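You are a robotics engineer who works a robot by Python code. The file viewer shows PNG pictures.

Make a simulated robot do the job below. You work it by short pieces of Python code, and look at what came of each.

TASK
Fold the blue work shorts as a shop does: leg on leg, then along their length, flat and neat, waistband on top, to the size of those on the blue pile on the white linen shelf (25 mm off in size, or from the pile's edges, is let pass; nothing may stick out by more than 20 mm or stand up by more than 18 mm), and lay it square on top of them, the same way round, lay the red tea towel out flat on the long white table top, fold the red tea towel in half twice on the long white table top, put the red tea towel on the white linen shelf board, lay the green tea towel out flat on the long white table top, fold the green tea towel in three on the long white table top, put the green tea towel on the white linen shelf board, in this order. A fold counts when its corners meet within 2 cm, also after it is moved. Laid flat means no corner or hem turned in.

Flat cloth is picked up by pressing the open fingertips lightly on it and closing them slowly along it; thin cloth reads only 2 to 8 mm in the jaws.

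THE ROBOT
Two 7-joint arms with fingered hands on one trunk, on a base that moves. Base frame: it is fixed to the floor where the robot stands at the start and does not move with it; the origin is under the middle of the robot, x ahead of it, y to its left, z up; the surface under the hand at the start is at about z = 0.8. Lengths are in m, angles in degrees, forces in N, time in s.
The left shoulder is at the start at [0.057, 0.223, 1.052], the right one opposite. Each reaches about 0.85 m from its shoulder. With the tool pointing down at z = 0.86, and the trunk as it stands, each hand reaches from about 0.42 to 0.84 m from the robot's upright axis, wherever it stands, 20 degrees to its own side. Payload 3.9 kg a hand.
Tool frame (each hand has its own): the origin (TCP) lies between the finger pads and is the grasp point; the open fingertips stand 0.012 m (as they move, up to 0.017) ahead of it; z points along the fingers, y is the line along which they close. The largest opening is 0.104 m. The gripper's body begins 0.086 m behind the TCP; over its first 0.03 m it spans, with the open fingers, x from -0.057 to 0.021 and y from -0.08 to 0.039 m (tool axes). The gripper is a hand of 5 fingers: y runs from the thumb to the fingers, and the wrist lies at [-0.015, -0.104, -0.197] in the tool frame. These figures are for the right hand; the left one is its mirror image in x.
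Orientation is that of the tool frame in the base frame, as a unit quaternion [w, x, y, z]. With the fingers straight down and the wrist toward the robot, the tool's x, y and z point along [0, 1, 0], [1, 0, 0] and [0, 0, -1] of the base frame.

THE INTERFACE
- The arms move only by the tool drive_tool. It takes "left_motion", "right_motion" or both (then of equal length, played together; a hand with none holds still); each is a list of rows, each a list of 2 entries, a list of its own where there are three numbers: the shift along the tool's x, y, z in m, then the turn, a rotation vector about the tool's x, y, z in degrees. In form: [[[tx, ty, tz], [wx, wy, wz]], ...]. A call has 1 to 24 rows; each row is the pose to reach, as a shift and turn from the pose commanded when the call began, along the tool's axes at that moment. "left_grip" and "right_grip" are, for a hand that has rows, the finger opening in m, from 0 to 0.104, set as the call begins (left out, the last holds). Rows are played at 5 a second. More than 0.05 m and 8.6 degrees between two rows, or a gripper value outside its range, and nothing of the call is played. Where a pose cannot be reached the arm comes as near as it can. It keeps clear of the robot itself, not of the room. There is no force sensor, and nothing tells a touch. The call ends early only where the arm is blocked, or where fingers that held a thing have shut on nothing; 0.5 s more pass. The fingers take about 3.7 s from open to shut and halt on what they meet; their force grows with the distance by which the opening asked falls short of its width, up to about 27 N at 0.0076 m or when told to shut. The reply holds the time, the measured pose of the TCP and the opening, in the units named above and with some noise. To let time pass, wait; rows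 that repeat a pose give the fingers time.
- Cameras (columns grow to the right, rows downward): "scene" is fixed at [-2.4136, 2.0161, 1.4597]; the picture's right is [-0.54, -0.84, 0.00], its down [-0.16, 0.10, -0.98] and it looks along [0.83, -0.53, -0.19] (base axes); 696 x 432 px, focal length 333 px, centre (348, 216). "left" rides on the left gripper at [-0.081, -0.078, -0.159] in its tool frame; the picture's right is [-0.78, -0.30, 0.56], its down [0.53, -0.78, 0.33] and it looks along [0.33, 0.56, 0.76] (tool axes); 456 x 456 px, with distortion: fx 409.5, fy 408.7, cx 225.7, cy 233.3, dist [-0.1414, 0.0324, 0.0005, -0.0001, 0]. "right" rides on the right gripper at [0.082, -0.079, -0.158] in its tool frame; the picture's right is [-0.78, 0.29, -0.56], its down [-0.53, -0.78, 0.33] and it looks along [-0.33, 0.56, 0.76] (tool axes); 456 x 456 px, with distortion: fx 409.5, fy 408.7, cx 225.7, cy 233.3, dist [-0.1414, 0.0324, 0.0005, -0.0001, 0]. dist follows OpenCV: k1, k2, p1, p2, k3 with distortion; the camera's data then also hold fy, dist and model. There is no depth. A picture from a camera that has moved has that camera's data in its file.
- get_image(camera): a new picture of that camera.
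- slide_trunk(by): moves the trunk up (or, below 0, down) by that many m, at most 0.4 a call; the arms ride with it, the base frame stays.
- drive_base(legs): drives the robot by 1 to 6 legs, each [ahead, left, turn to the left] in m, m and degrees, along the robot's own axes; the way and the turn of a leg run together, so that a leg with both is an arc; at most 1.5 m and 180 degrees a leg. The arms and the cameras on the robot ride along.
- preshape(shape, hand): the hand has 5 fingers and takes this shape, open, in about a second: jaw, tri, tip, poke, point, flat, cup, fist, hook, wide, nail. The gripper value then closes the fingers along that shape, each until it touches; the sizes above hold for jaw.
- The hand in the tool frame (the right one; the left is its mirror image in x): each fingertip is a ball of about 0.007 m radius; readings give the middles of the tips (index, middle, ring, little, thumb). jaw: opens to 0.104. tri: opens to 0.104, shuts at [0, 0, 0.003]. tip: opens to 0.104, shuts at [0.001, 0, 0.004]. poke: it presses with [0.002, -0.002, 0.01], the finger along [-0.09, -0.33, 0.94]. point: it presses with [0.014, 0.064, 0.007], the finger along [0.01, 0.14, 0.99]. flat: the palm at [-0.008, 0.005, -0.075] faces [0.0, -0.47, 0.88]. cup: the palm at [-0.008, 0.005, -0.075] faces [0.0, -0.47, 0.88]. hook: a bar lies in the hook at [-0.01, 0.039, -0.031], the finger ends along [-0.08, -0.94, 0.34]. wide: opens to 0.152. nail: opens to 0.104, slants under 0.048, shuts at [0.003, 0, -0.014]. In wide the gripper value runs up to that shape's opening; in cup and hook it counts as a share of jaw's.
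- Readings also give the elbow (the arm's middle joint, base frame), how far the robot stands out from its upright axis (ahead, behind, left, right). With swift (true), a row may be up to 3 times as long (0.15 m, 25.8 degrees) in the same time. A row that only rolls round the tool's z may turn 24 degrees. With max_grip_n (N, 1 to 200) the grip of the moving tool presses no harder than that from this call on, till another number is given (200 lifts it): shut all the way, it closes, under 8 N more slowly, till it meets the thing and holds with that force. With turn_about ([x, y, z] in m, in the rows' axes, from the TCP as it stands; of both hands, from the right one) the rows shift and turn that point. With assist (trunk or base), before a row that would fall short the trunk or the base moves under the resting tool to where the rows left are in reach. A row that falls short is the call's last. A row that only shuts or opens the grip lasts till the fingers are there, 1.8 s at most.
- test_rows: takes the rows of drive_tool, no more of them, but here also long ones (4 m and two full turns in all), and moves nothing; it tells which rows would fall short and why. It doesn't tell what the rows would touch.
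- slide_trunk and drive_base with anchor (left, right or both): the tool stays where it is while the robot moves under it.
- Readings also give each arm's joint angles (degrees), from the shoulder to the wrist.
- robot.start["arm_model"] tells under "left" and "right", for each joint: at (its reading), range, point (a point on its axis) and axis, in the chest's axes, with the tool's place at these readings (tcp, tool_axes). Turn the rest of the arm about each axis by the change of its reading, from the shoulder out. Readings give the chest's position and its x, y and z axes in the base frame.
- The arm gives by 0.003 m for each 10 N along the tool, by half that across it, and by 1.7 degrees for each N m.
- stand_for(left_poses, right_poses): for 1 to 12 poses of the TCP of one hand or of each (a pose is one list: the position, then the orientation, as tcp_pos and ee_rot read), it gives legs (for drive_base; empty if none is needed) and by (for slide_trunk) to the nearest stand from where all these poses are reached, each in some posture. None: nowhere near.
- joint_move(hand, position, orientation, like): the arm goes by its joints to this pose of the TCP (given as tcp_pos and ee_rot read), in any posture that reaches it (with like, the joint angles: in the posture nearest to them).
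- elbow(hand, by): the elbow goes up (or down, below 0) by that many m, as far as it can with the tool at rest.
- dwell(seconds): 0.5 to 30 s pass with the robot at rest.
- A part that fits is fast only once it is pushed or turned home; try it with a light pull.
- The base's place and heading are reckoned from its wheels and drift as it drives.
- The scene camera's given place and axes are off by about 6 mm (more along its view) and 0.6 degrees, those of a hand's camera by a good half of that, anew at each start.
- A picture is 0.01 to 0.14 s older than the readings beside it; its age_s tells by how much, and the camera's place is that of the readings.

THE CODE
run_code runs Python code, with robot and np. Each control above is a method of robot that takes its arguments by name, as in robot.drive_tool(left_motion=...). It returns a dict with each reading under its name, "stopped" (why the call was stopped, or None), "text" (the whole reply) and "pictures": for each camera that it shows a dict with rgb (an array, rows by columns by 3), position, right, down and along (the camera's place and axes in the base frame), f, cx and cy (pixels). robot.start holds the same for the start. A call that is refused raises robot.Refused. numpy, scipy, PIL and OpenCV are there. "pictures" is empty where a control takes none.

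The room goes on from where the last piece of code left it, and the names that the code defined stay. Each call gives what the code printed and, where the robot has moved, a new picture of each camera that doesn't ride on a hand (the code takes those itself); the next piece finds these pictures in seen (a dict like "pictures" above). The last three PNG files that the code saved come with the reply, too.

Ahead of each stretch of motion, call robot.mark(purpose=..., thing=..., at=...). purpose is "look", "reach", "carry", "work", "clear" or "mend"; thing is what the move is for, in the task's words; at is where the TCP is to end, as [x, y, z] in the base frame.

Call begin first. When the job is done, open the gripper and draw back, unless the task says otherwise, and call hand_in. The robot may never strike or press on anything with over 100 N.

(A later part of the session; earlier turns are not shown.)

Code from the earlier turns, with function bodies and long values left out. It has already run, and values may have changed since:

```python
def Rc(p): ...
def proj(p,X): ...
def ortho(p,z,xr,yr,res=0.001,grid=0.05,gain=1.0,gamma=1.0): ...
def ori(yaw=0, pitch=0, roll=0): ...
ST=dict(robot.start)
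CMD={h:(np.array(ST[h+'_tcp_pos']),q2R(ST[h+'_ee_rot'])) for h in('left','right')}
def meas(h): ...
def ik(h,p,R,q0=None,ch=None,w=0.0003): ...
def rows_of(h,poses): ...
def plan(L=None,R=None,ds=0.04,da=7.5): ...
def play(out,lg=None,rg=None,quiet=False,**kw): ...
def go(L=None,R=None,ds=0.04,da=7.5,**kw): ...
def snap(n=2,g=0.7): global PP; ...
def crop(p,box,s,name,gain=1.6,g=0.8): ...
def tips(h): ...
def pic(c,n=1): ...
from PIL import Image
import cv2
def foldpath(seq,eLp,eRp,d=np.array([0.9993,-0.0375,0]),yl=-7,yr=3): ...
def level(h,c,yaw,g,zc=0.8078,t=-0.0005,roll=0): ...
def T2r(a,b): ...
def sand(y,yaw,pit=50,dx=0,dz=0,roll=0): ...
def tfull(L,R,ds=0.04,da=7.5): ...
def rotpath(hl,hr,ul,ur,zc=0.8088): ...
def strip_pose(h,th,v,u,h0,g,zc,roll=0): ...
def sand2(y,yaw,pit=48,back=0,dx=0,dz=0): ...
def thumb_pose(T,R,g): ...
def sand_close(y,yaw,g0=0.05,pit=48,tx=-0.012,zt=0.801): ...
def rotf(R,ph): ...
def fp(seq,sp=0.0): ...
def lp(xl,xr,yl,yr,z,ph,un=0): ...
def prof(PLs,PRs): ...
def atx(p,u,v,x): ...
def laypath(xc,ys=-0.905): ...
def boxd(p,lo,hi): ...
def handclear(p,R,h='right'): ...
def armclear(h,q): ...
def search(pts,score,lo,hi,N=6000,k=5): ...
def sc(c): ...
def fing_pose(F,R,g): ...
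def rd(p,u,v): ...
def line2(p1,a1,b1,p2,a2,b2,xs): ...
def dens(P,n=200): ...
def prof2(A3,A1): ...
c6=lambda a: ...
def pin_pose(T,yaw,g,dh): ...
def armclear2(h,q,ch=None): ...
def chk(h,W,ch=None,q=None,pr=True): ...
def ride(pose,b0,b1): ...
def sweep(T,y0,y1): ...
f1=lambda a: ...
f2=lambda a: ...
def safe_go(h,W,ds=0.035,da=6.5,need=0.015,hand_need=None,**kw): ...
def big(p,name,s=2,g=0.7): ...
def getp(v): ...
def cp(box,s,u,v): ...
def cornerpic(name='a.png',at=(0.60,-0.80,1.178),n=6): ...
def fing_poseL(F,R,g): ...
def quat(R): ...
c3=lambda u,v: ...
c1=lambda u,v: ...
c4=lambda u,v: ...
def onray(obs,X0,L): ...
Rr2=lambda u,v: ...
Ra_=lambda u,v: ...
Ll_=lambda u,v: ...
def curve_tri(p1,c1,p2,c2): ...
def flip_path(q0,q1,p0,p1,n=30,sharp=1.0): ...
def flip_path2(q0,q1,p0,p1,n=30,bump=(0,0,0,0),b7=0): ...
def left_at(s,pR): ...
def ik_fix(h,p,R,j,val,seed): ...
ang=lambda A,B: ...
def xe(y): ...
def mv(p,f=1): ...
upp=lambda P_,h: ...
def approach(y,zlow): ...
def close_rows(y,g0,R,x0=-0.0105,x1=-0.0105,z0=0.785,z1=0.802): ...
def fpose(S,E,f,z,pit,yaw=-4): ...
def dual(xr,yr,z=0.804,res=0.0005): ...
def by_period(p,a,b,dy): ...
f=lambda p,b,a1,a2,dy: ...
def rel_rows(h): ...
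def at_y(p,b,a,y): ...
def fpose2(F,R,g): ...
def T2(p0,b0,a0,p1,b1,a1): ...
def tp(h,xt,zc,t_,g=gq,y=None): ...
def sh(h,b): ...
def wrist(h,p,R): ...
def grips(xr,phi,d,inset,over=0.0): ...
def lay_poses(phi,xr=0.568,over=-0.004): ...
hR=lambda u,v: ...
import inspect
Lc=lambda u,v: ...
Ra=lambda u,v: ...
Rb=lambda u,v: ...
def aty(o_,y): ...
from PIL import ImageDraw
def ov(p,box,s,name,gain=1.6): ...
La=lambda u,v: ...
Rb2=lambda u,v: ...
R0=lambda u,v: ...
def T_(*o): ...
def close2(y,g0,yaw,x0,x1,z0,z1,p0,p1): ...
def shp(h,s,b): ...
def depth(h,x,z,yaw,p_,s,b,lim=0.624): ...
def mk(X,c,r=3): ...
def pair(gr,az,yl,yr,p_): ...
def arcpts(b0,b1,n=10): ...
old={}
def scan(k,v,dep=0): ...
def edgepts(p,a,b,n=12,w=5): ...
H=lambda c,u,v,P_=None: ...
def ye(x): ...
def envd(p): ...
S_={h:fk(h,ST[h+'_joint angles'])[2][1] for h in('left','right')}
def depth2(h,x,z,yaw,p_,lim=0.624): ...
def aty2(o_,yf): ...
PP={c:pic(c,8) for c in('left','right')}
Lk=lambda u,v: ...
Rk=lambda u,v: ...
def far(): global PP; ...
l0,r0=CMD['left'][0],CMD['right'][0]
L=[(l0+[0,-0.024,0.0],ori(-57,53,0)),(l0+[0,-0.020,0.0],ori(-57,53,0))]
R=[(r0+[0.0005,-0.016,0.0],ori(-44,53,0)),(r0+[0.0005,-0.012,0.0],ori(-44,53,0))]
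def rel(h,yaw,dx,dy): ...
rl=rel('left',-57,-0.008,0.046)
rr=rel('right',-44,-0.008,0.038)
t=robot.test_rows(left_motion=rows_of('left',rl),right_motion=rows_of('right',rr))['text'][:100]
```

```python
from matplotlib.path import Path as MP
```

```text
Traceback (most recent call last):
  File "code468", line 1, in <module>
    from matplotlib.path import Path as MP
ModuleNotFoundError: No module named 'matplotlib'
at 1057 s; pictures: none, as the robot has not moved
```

```python
poly=np.array([(470,205),(400,155),(330,147),(295,168),(250,172),(215,210),(195,250),(205,275),(235,295),(225,335),(218,360),(158,358),(152,398),(170,428),(220,435),(250,448),(300,430),(350,395),(375,470),(470,470)],np.float32)
def campose(h,w):
    p=PP[h];p0,R0_=meas(h);T=w[1]@R0_.T;q=dict(p)
    q['position']=(w[0]+T@(np.array(p['position'])-p0)).tolist()
    for k in('right','down','along'): q[k]=(T@np.array(p[k])).tolist()
    return q
def vis(h,w,pts_,m=12):
    q=campose(h,w);uv=proj(q,pts_);out=[]
    C=(np.array(pts_)-q['position'])@Rc(q).T
    for (u,v),c in zip(uv,C):
        uu=u if h=='right' else 456-u
        out.append(bool(np.isfinite(u) and np.hypot(c[0],c[1])/c[2]<0.95 and m<u<456-m and m<v<456-m and cv2.pointPolygonTest(poly,(float(uu),float(v)),False)<0))
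    return out,q
TR_=[[0.525,-0.625,1.17],[0.525,-0.71,1.17],[0.52,-0.795,1.175],[0.6,-0.63,1.17],[0.6,-0.8,1.18]]
TL_=[[0.852,-0.638,1.17],[0.85,-0.72,1.17],[0.845,-0.805,1.175],[0.78,-0.635,1.17],[0.78,-0.8,1.18]]
res_={}
for h,T,xs,ys,yaws in(('right',TR_,np.arange(0.30,0.58,0.03),np.arange(-0.70,-0.48,0.03),range(-80,-19,10)),('left',TL_,np.arange(0.62,0.87,0.03),np.arange(-0.70,-0.44,0.03),range(-110,-39,10))):
    out=[]
    for x in xs:
        for y in ys:
            for z in(1.26,1.30,1.34,1.38):
                for yw in yaws:
                    for p_ in(0,10,20,30):
                        w=(np.array([x,y,z]),ori(yw,p_,0))
                        if np.linalg.norm(wrist(h,*w)-S_[h])>0.615: continue
                        ok,q=vis(h,w,T)
                        if not all(ok): continue
                        if handclear(*w,h)<0.03: continue
                        dv=np.array(T[1])-q['position'];D=np.linalg.norm(dv);out.append((D/np.sqrt(-dv[2]/D),x,y,z,yw,p_,np.round(q['position'],3)))
    out.sort(key=lambda t:t[0]);res_[h]=out;print(h,len(out))
    for o_ in out[:10]:
        w=(np.array(o_[1:4]),ori(o_[4],o_[5],0));q,e,ea=ik(h,*w);print(np.round(o_[:6],3),o_[6],q,e,round(armclear2(h,q),3))
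```

```text
right 847
[  0.397   0.48   -0.64    1.3   -40.     20.   ] [ 0.432 -0.5    1.422] [119. -16. -63.  41.  58. -74.  36.] 0.0 0.097
[  0.403   0.42   -0.58    1.26  -70.      0.   ] [ 0.465 -0.481  1.418] [133. -21. -90.  36.  90. -95.  63.] 0.0004 0.161
[  0.408   0.45   -0.67    1.3   -20.     30.   ] [ 0.339 -0.548  1.398] [109.   2. -61.  61.  67. -60.  21.] 0.0 0.054
[  0.413   0.45   -0.64    1.3   -40.     20.   ] [ 0.402 -0.5    1.422] [117.  -9. -64.  54.  59. -78.  40.] 0.0 0.084
[  0.417   0.39   -0.64    1.3   -40.      0.   ] [ 0.38  -0.532  1.458] [122. -12. -59.  36.  70. -94.  26.] 0.0 0.109
[  0.422   0.45   -0.58    1.26  -70.     10.   ] [ 0.486 -0.457  1.402] [132. -21. -90.  43.  80. -90.  70.] 0.0053 0.156
[  0.43   0.36  -0.67   1.3  -30.     0.  ] [ 0.331 -0.565  1.458] [120.  -5. -58.  40.  75. -93.  15.] 0.0 0.103
[  0.432   0.39   -0.61    1.3   -50.      0.   ] [ 0.399 -0.502  1.458] [124. -13. -61.  42.  68. -99.  41.] 0.0 0.123
[  0.433   0.45   -0.64    1.3   -30.     30.   ] [ 0.362 -0.501  1.398] [114.   1. -68.  69.  60. -65.  42.] 0.0 0.076
[  0.434   0.45   -0.58    1.26  -60.     10.   ] [ 0.464 -0.452  1.402] [125. -19. -76.  46.  68. -91.  61.] 0.0 0.124
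left 691
[  0.429   0.77   -0.61    1.26  -40.     20.   ] [ 0.619 -0.59   1.379] [112.  38. -69.  45.  52. -72.  24.] 0.0 0.215
[  0.433   0.8    -0.61    1.26  -50.     30.   ] [ 0.642 -0.55   1.355] [108.  45. -65.  49.  59. -57.  14.] 0.0 0.216
[  0.436   0.8    -0.58    1.26  -50.     20.   ] [ 0.654 -0.534  1.379] [114.  42. -69.  39.  65. -67.   6.] 0.0 0.201
[  0.443   0.77   -0.61    1.26  -50.     20.   ] [ 0.624 -0.564  1.379] [112.  39. -66.  42.  60. -69.  11.] 0.0 0.229
[  0.447   0.8    -0.61    1.26  -60.     30.   ] [ 0.655 -0.524  1.355] [107.  44. -60.  42.  70. -56.  -5.] 0.0 0.188
[  0.45   0.77  -0.55   1.26 -40.    10.  ] [ 0.636 -0.545  1.4  ] [116.  41. -68.  43.  57. -83.  18.] 0.0 0.231
[  0.452   0.83   -0.58    1.26  -60.     30.   ] [ 0.685 -0.494  1.355] [107.  45. -56.  36.  72. -58. -13.] 0.0 0.157
[  0.453   0.77   -0.61    1.26  -60.     20.   ] [ 0.634 -0.54   1.379] [112.  39. -63.  36.  70. -67.  -4.] 0.0 0.203
[  0.454   0.77   -0.58    1.26  -40.     20.   ] [ 0.619 -0.56   1.379] [112.  44. -69.  54.  53. -74.  26.] 0.0 0.234
[  0.458   0.77   -0.61    1.26  -40.     30.   ] [ 0.604 -0.578  1.355] [108.  46. -69.  61.  45. -66.  34.] 0.0 0.203
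at 1057 s; pictures: none, as the robot has not moved
```

```python
L=[(CMD['left'][0]+[-0.005,0.015,0.015],ori(-56,48,0)),(np.array([0.79,-0.605,1.275]),ori(-50,26,0))]
R=[(CMD['right'][0]+[-0.018,0.012,0.022],ori(-44,48,0)),(np.array([0.48,-0.63,1.31]),ori(-41,21,0))]
P_=plan(L,R,0.02,5)
a1=chk('right',P_['right'],pr=False)[0];a2=chk('left',P_['left'],pr=False)[0]
print(a1,a2,min(handclear(*w,'right') for w in P_['right']),vis('right',R[-1],TR_)[0],vis('left',L[-1],TL_)[0])
t=tfull(L,R);print(t)
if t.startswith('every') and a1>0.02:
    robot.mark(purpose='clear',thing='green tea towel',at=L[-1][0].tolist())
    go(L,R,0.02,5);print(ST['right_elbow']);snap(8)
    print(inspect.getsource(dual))
```

```text
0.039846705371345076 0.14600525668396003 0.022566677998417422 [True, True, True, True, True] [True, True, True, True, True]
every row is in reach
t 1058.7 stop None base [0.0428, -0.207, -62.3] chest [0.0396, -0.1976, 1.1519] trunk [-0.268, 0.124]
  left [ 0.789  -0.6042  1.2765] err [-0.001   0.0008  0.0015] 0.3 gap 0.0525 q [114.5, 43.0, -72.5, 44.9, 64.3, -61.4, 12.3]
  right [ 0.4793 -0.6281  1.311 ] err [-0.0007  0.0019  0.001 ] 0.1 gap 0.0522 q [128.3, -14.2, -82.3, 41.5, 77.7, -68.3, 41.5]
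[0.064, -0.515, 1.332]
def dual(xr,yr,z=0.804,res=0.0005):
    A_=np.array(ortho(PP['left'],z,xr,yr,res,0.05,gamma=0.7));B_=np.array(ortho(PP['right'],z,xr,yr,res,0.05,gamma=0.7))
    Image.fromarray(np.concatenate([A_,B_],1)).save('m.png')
at 1059 s; pictures: scene, h.png
```

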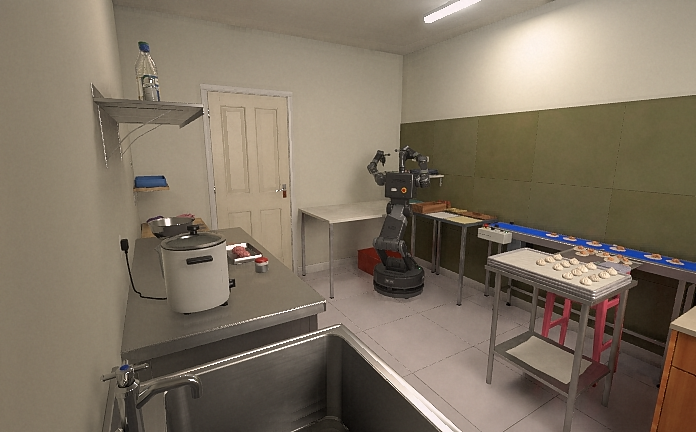

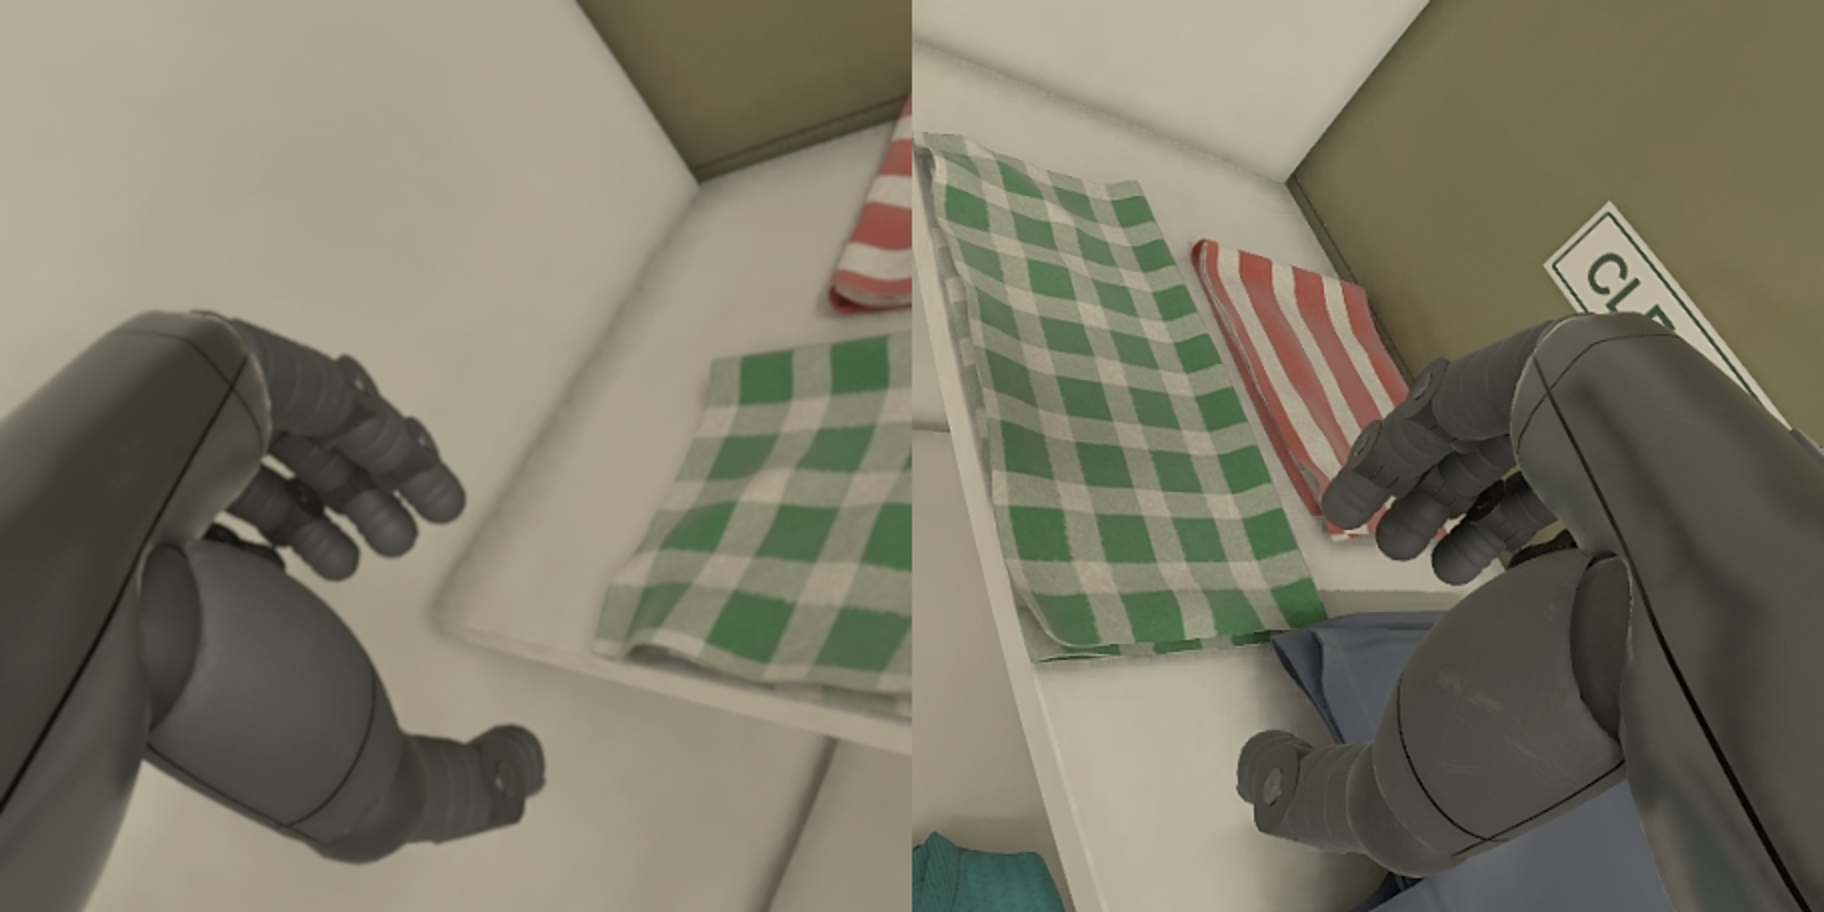

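```python
PF1=dict(PP)
crop(PP['right'],(35,270,225,350),10,'a.png',1.4)
crop(PP['left'],(280,160,456,370),7,'b.png',1.4)
crop(PP['right'],(0,55,130,165),11,'c.png',1.4)
print(PP['left']['position'],PP['right']['position'])
```

```text
[ 0.63525518 -0.54973627  1.38114393] [ 0.43227519 -0.48624171  1.43111916]
at 1059 s; pictures: a.png, b.png, c.png
```

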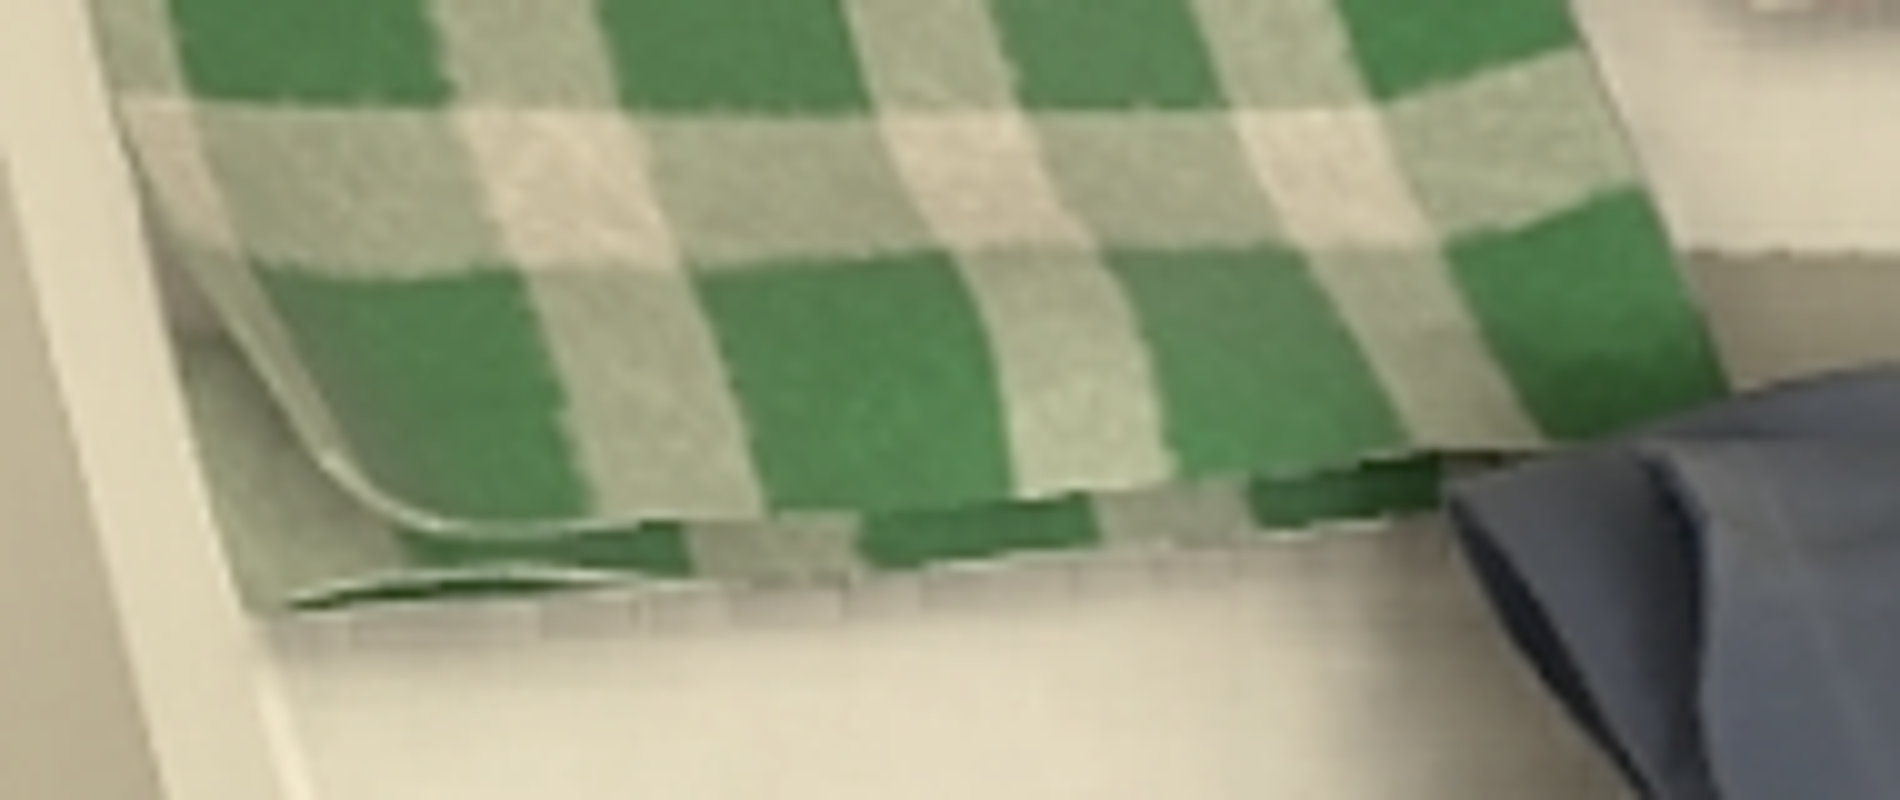

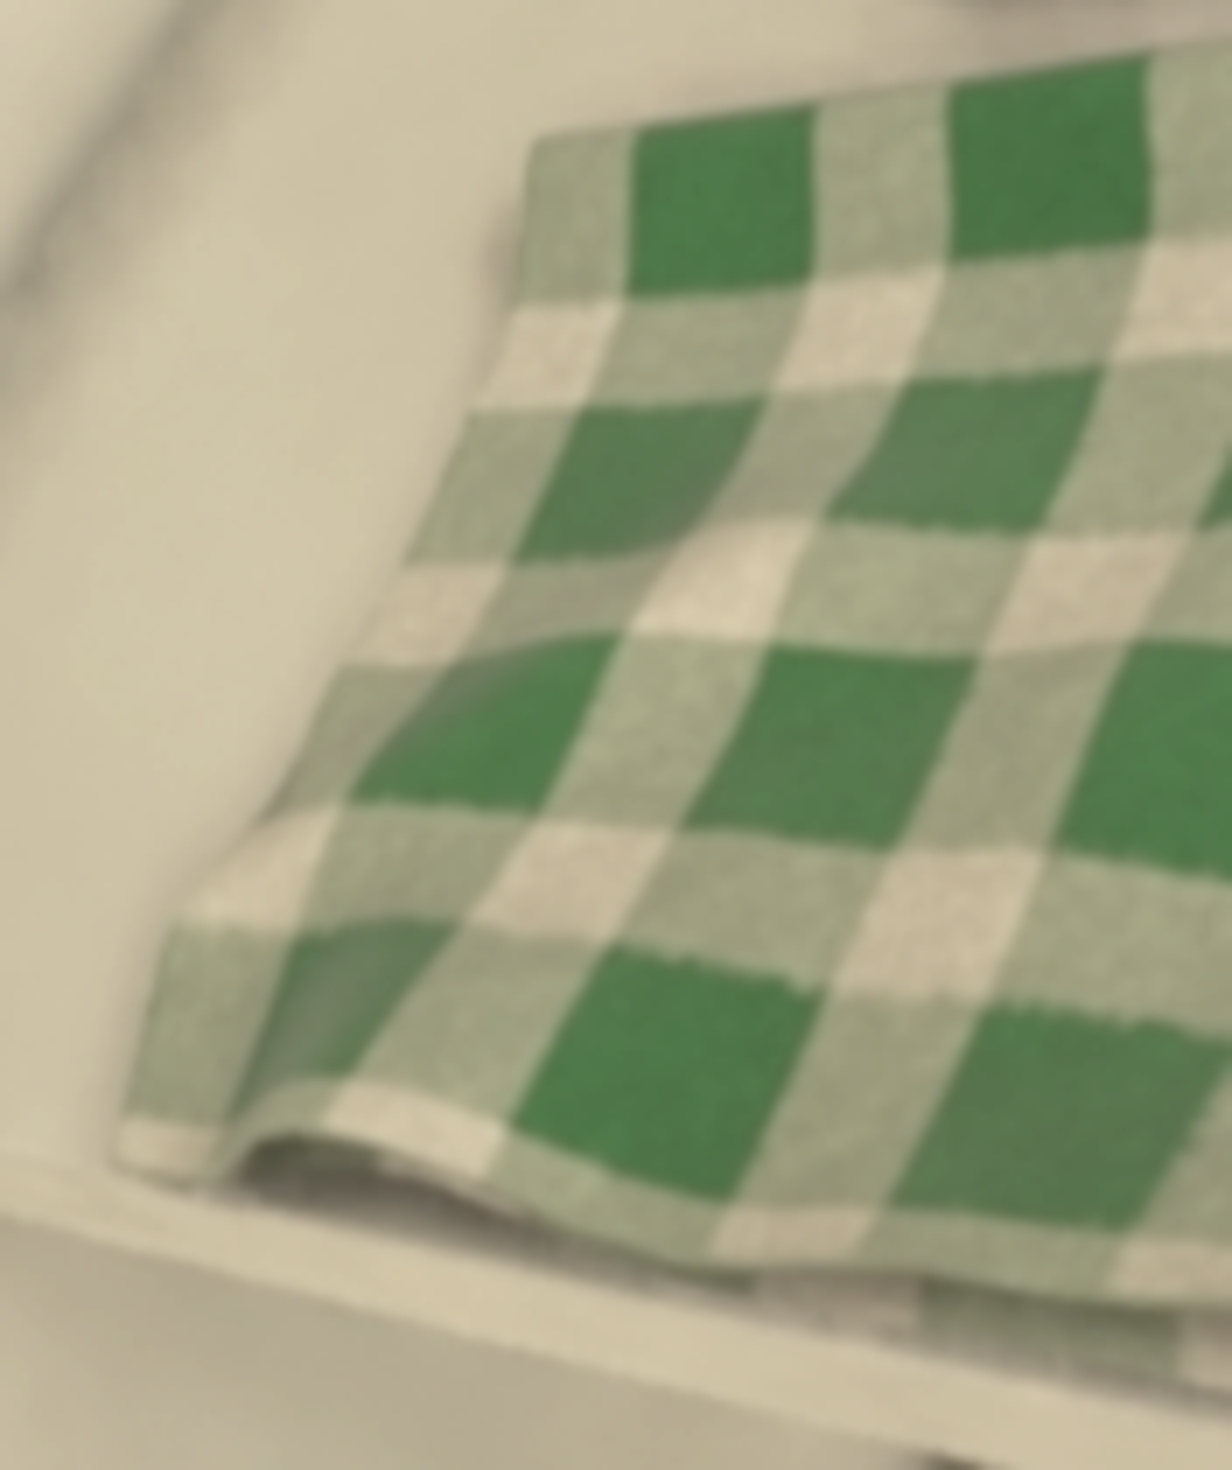

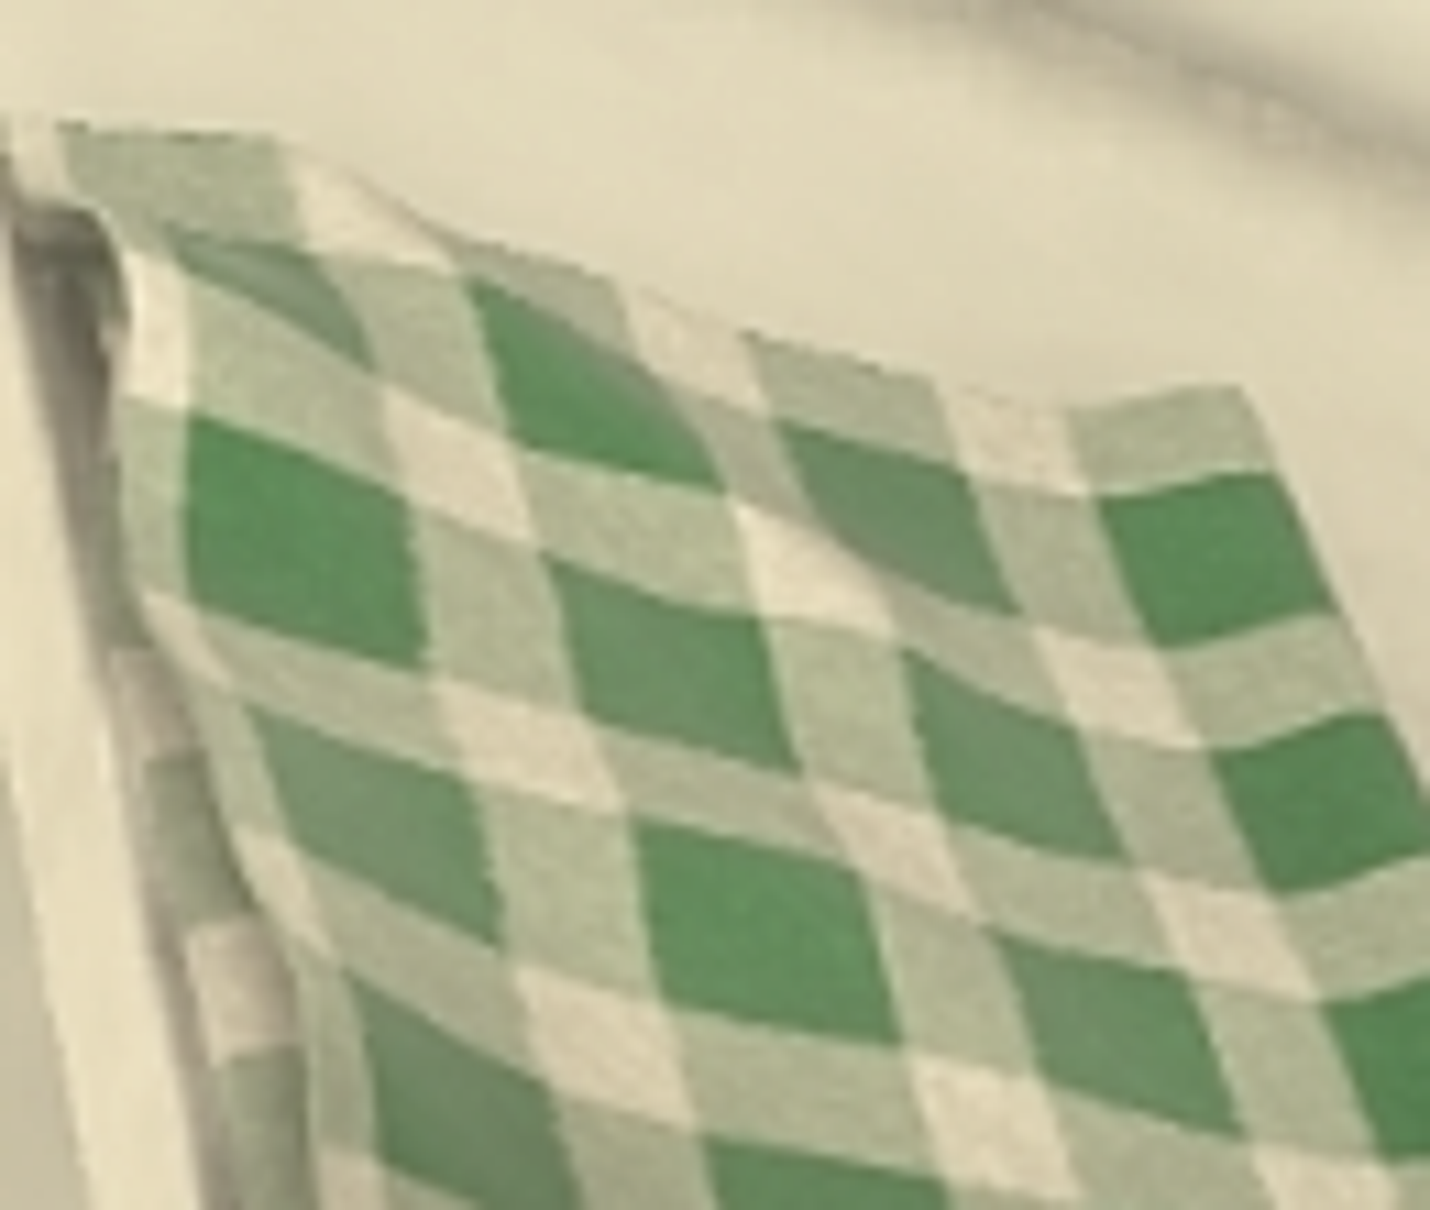

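```python
names=["P['left']","P['right']","PG2","PG3","PG5['left']","PG5['right']","PG6['left']","PG6['right']","PG8['left']","PG8['right']","P_far['left']","P_near['right']"]
im=Image.new('RGB',(456*4,456*3))
for i,k in enumerate(names):
    a_=((old[k]['rgb']/255.)**0.7*255).astype(np.uint8);t_=Image.fromarray(a_);ImageDraw.Draw(t_).text((5,5),k,fill='blue');im.paste(t_,(456*(i%4),456*(i//4)))
im.save('a.png')
```

```text
at 1059 s; pictures: a.png
```

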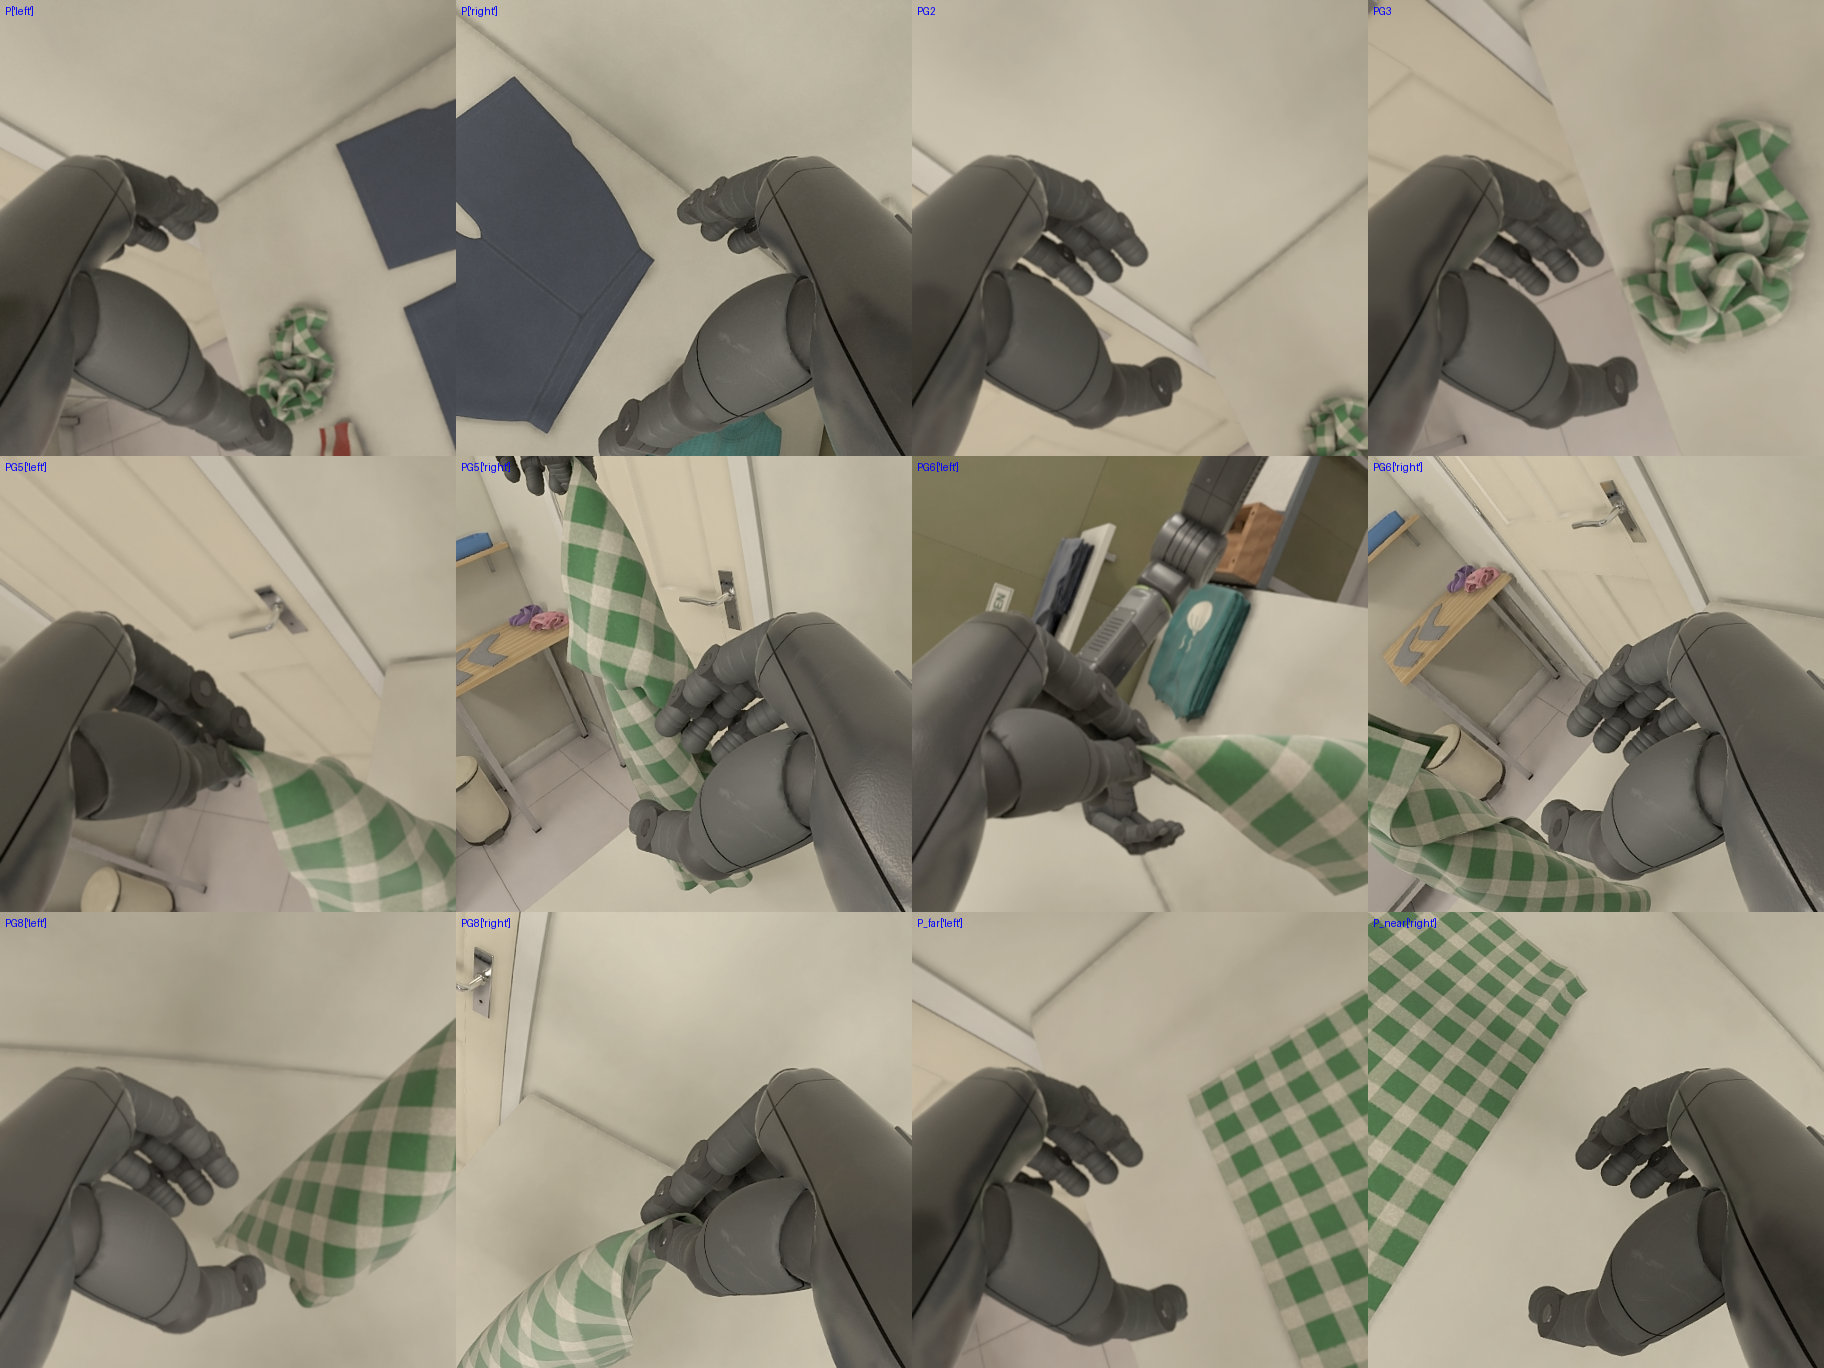

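```python
xr,yr=(0.28,0.92),(-0.06,0.38)
ims=[np.array(ortho(old[k],0.802,xr,yr,0.0005,0.05,gamma=0.7)) for k in("P_near['left']","P_near['right']")]
Image.fromarray(np.concatenate(ims,1)).save('a.png')
ims=[np.array(ortho(old[k],0.802,xr,yr,0.0005,0.05,gamma=0.7)) for k in("P_far['left']","P_far['right']")]
Image.fromarray(np.concatenate(ims,1)).save('b.png')
oth={}
def scan2(k,v,dep=0):
    if isinstance(v,dict) and 'rgb' in v and 'position' in v:
        if v['position'][2]<=1.15 and v['position'][0]>-1: oth[k]=v
    elif isinstance(v,dict) and dep<2:
        for kk,vv in v.items(): scan2(f'{k}[{kk!r}]',vv,dep+1)
for k,v in list(globals().items()):
    if k not in('old','oth'): scan2(k,v)
for k,v in oth.items(): print(k,np.round(v['position'],2),end='; ')
```

```text
P4['left'] [0.26 0.11 1.03]; P4['right'] [ 0.33 -0.16  1.03]; Pa['left'] [0.62 0.08 1.03]; Pa['right'] [ 0.59 -0.16  1.02]; PR_prev [0.43 0.15 0.92]; pl [0.1  0.14 0.85]; P0['left'] [0.15 0.15 0.77]; P0['right'] [0.06 0.02 0.78]; Pm['left'] [0.37 0.12 1.  ]; PFAR['left'] [0.12 0.04 1.02]; PFAR['right'] [ 0.27 -0.1   1.04]; PG4 [0.39 0.59 0.91]; prr [0.01 0.01 0.85]; pl0 [0.09 0.18 0.96]; pr0_ [0.02 0.06 0.96]; pr1 [0.06 0.05 0.87]; pl1 [0.24 0.23 0.98];
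at 1059 s; pictures: a.png, b.png
```

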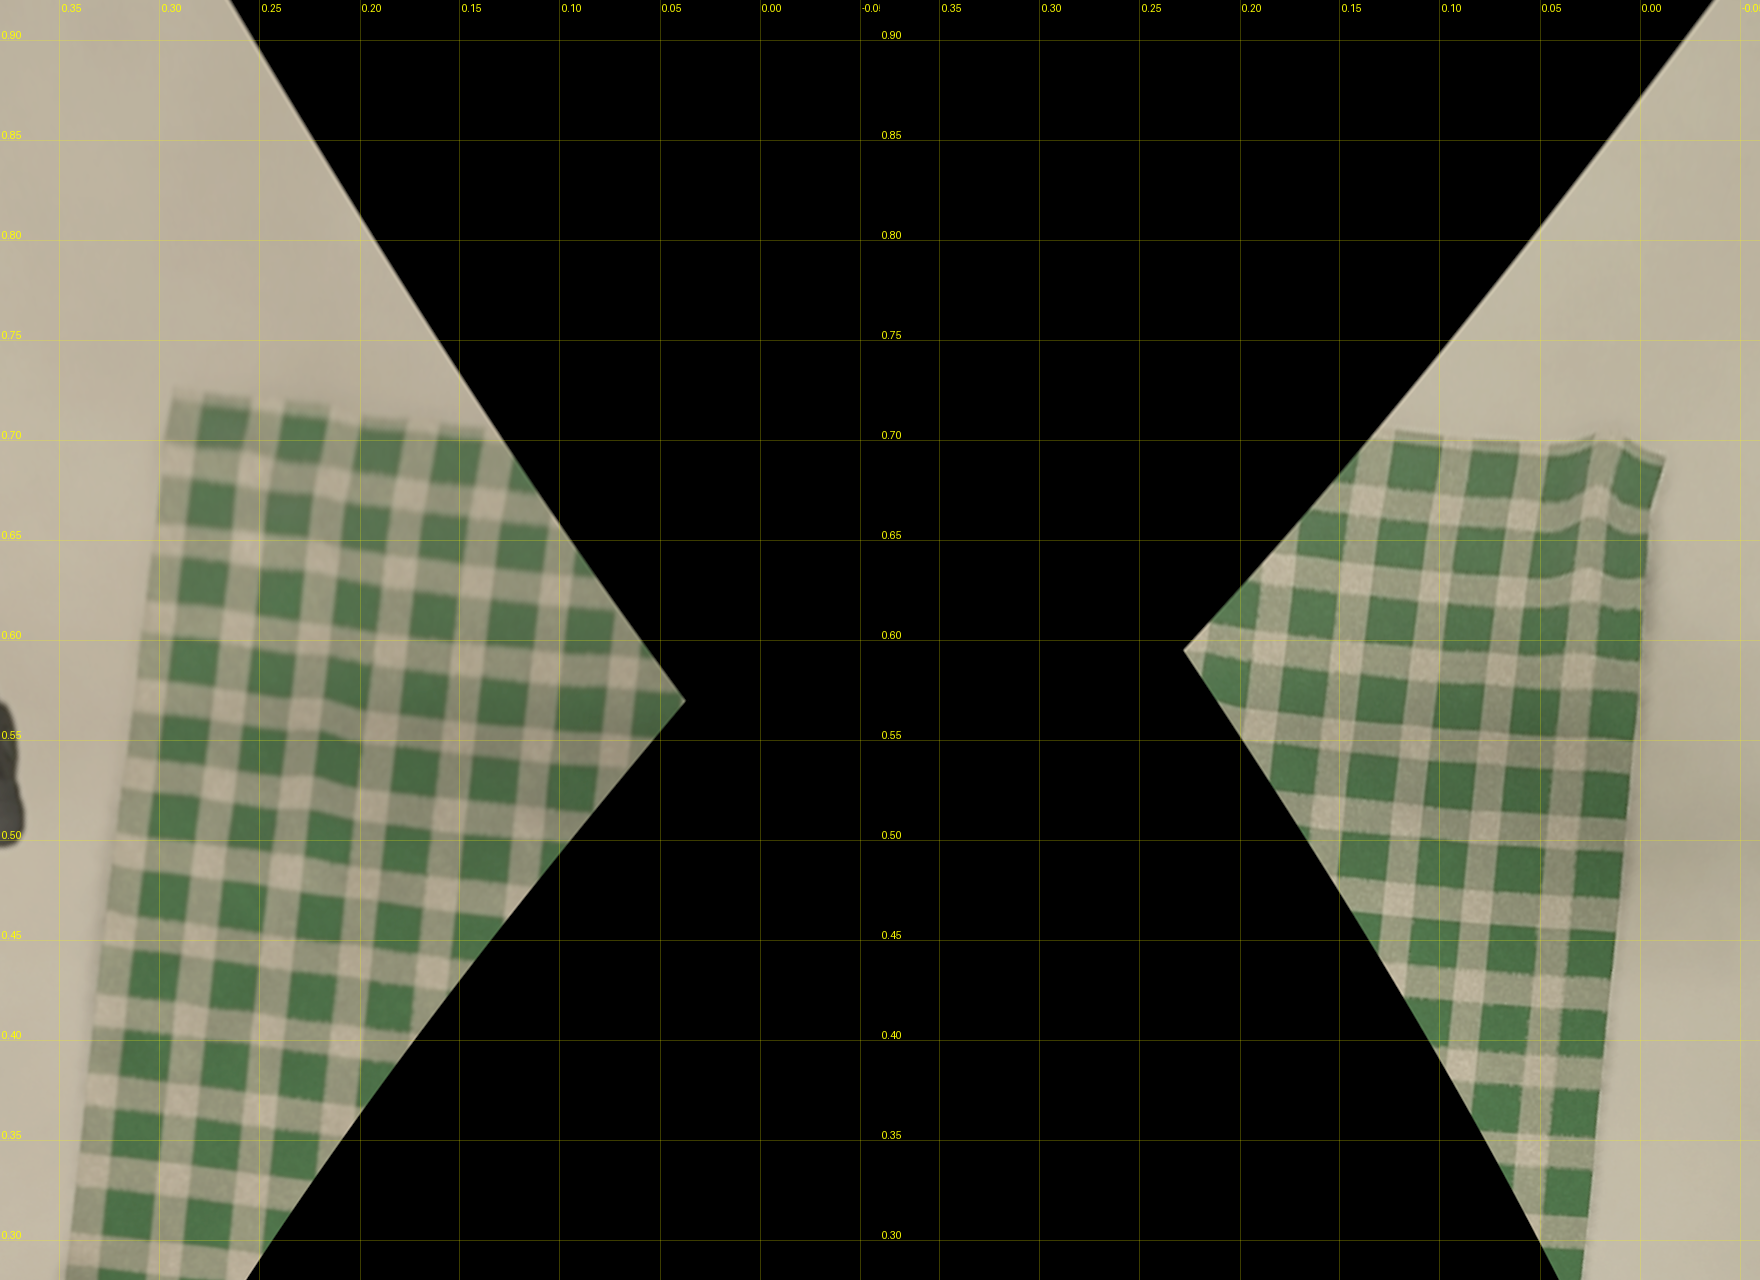

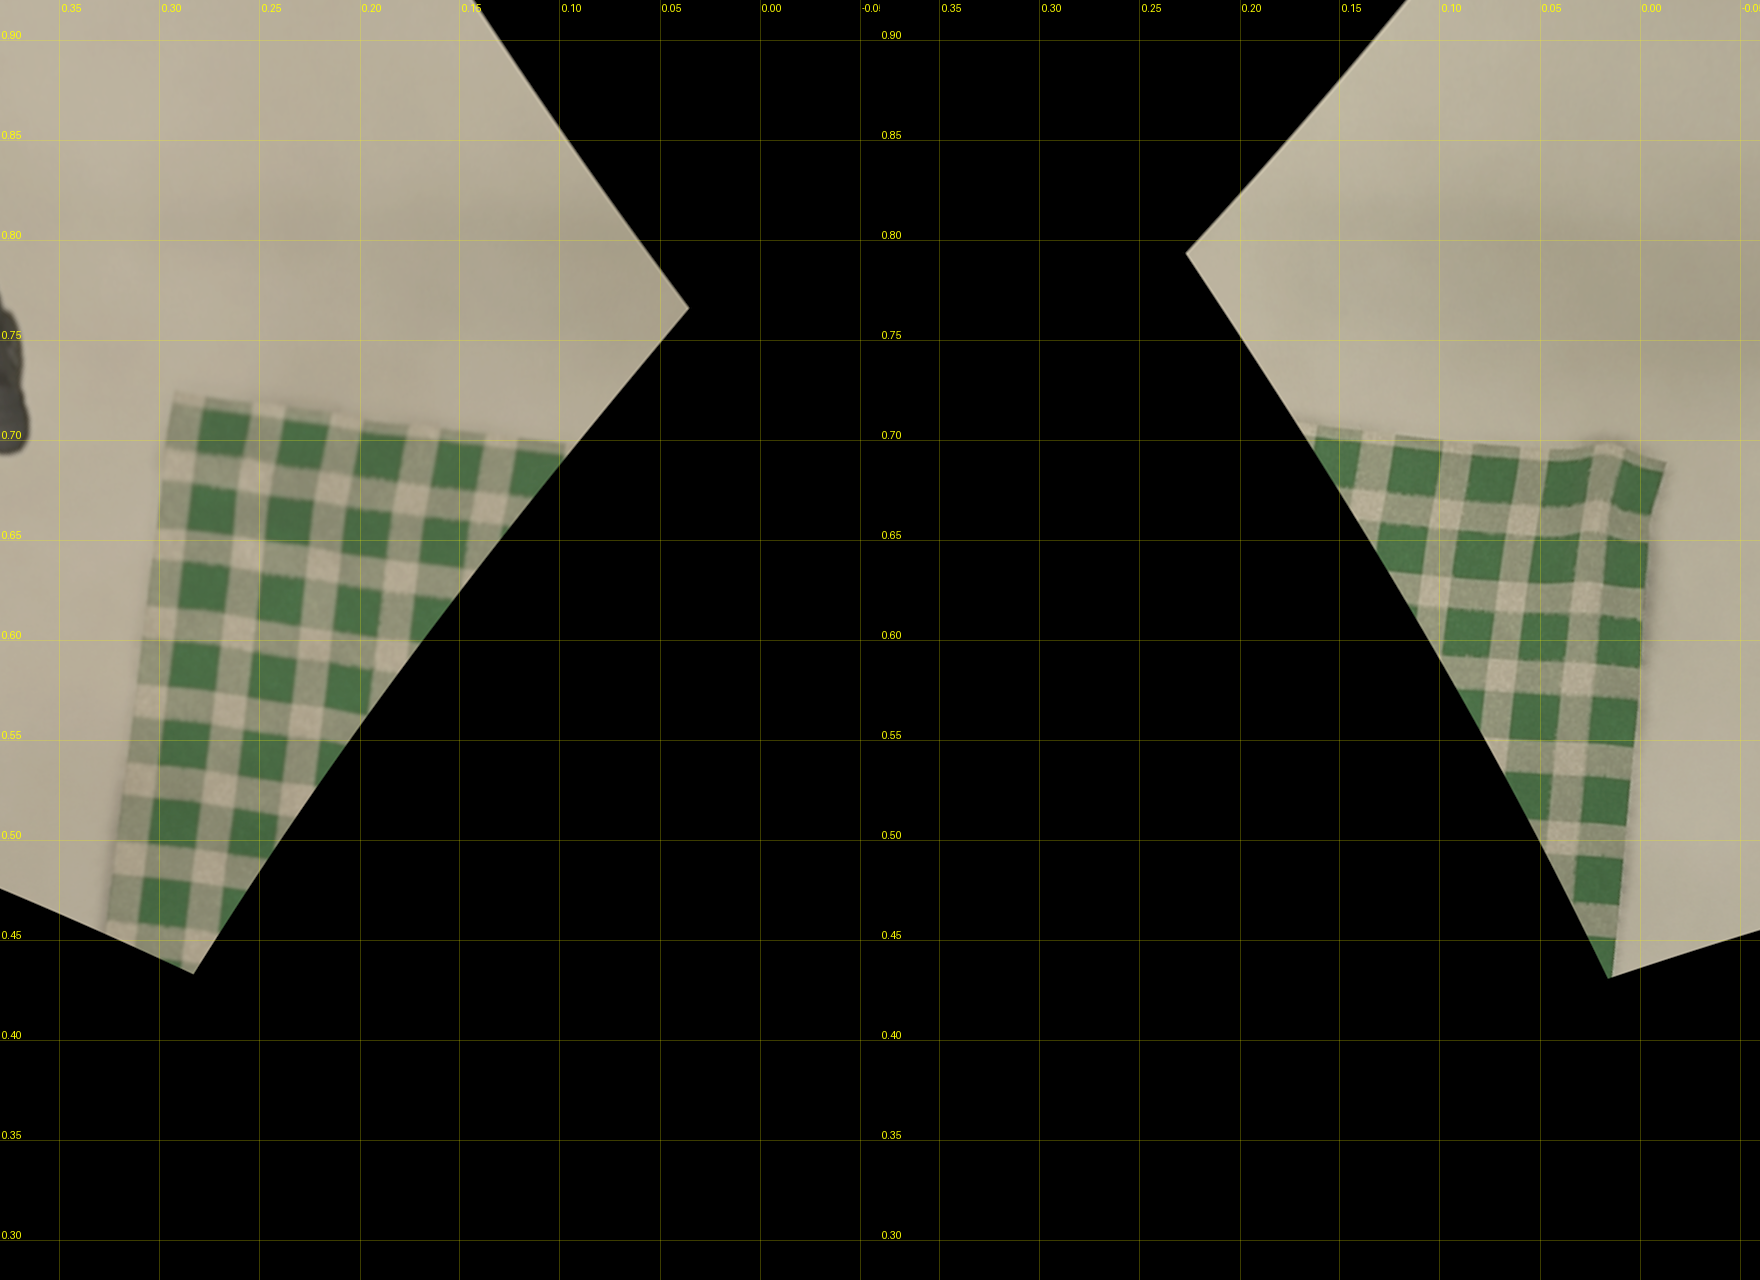

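```python
xr,yr=(0.22,0.40),(-0.02,0.40)
ims=[np.array(ortho(old[k],0.802,xr,yr,0.00025,0.02,gamma=0.7)) for k in("P_near['left']","P_near['right']")]
Image.fromarray(np.concatenate(ims,0)).save('a.png')
xr,yr=(0.49,0.89),(-0.84,-0.60)
ims=[np.array(ortho(PF1[k],1.174,xr,yr,0.00027,0.02,gamma=0.7)) for k in('left','right')]
Image.fromarray(np.concatenate(ims,1)).save('b.png')
```

```text
at 1059 s; pictures: a.png, b.png
```

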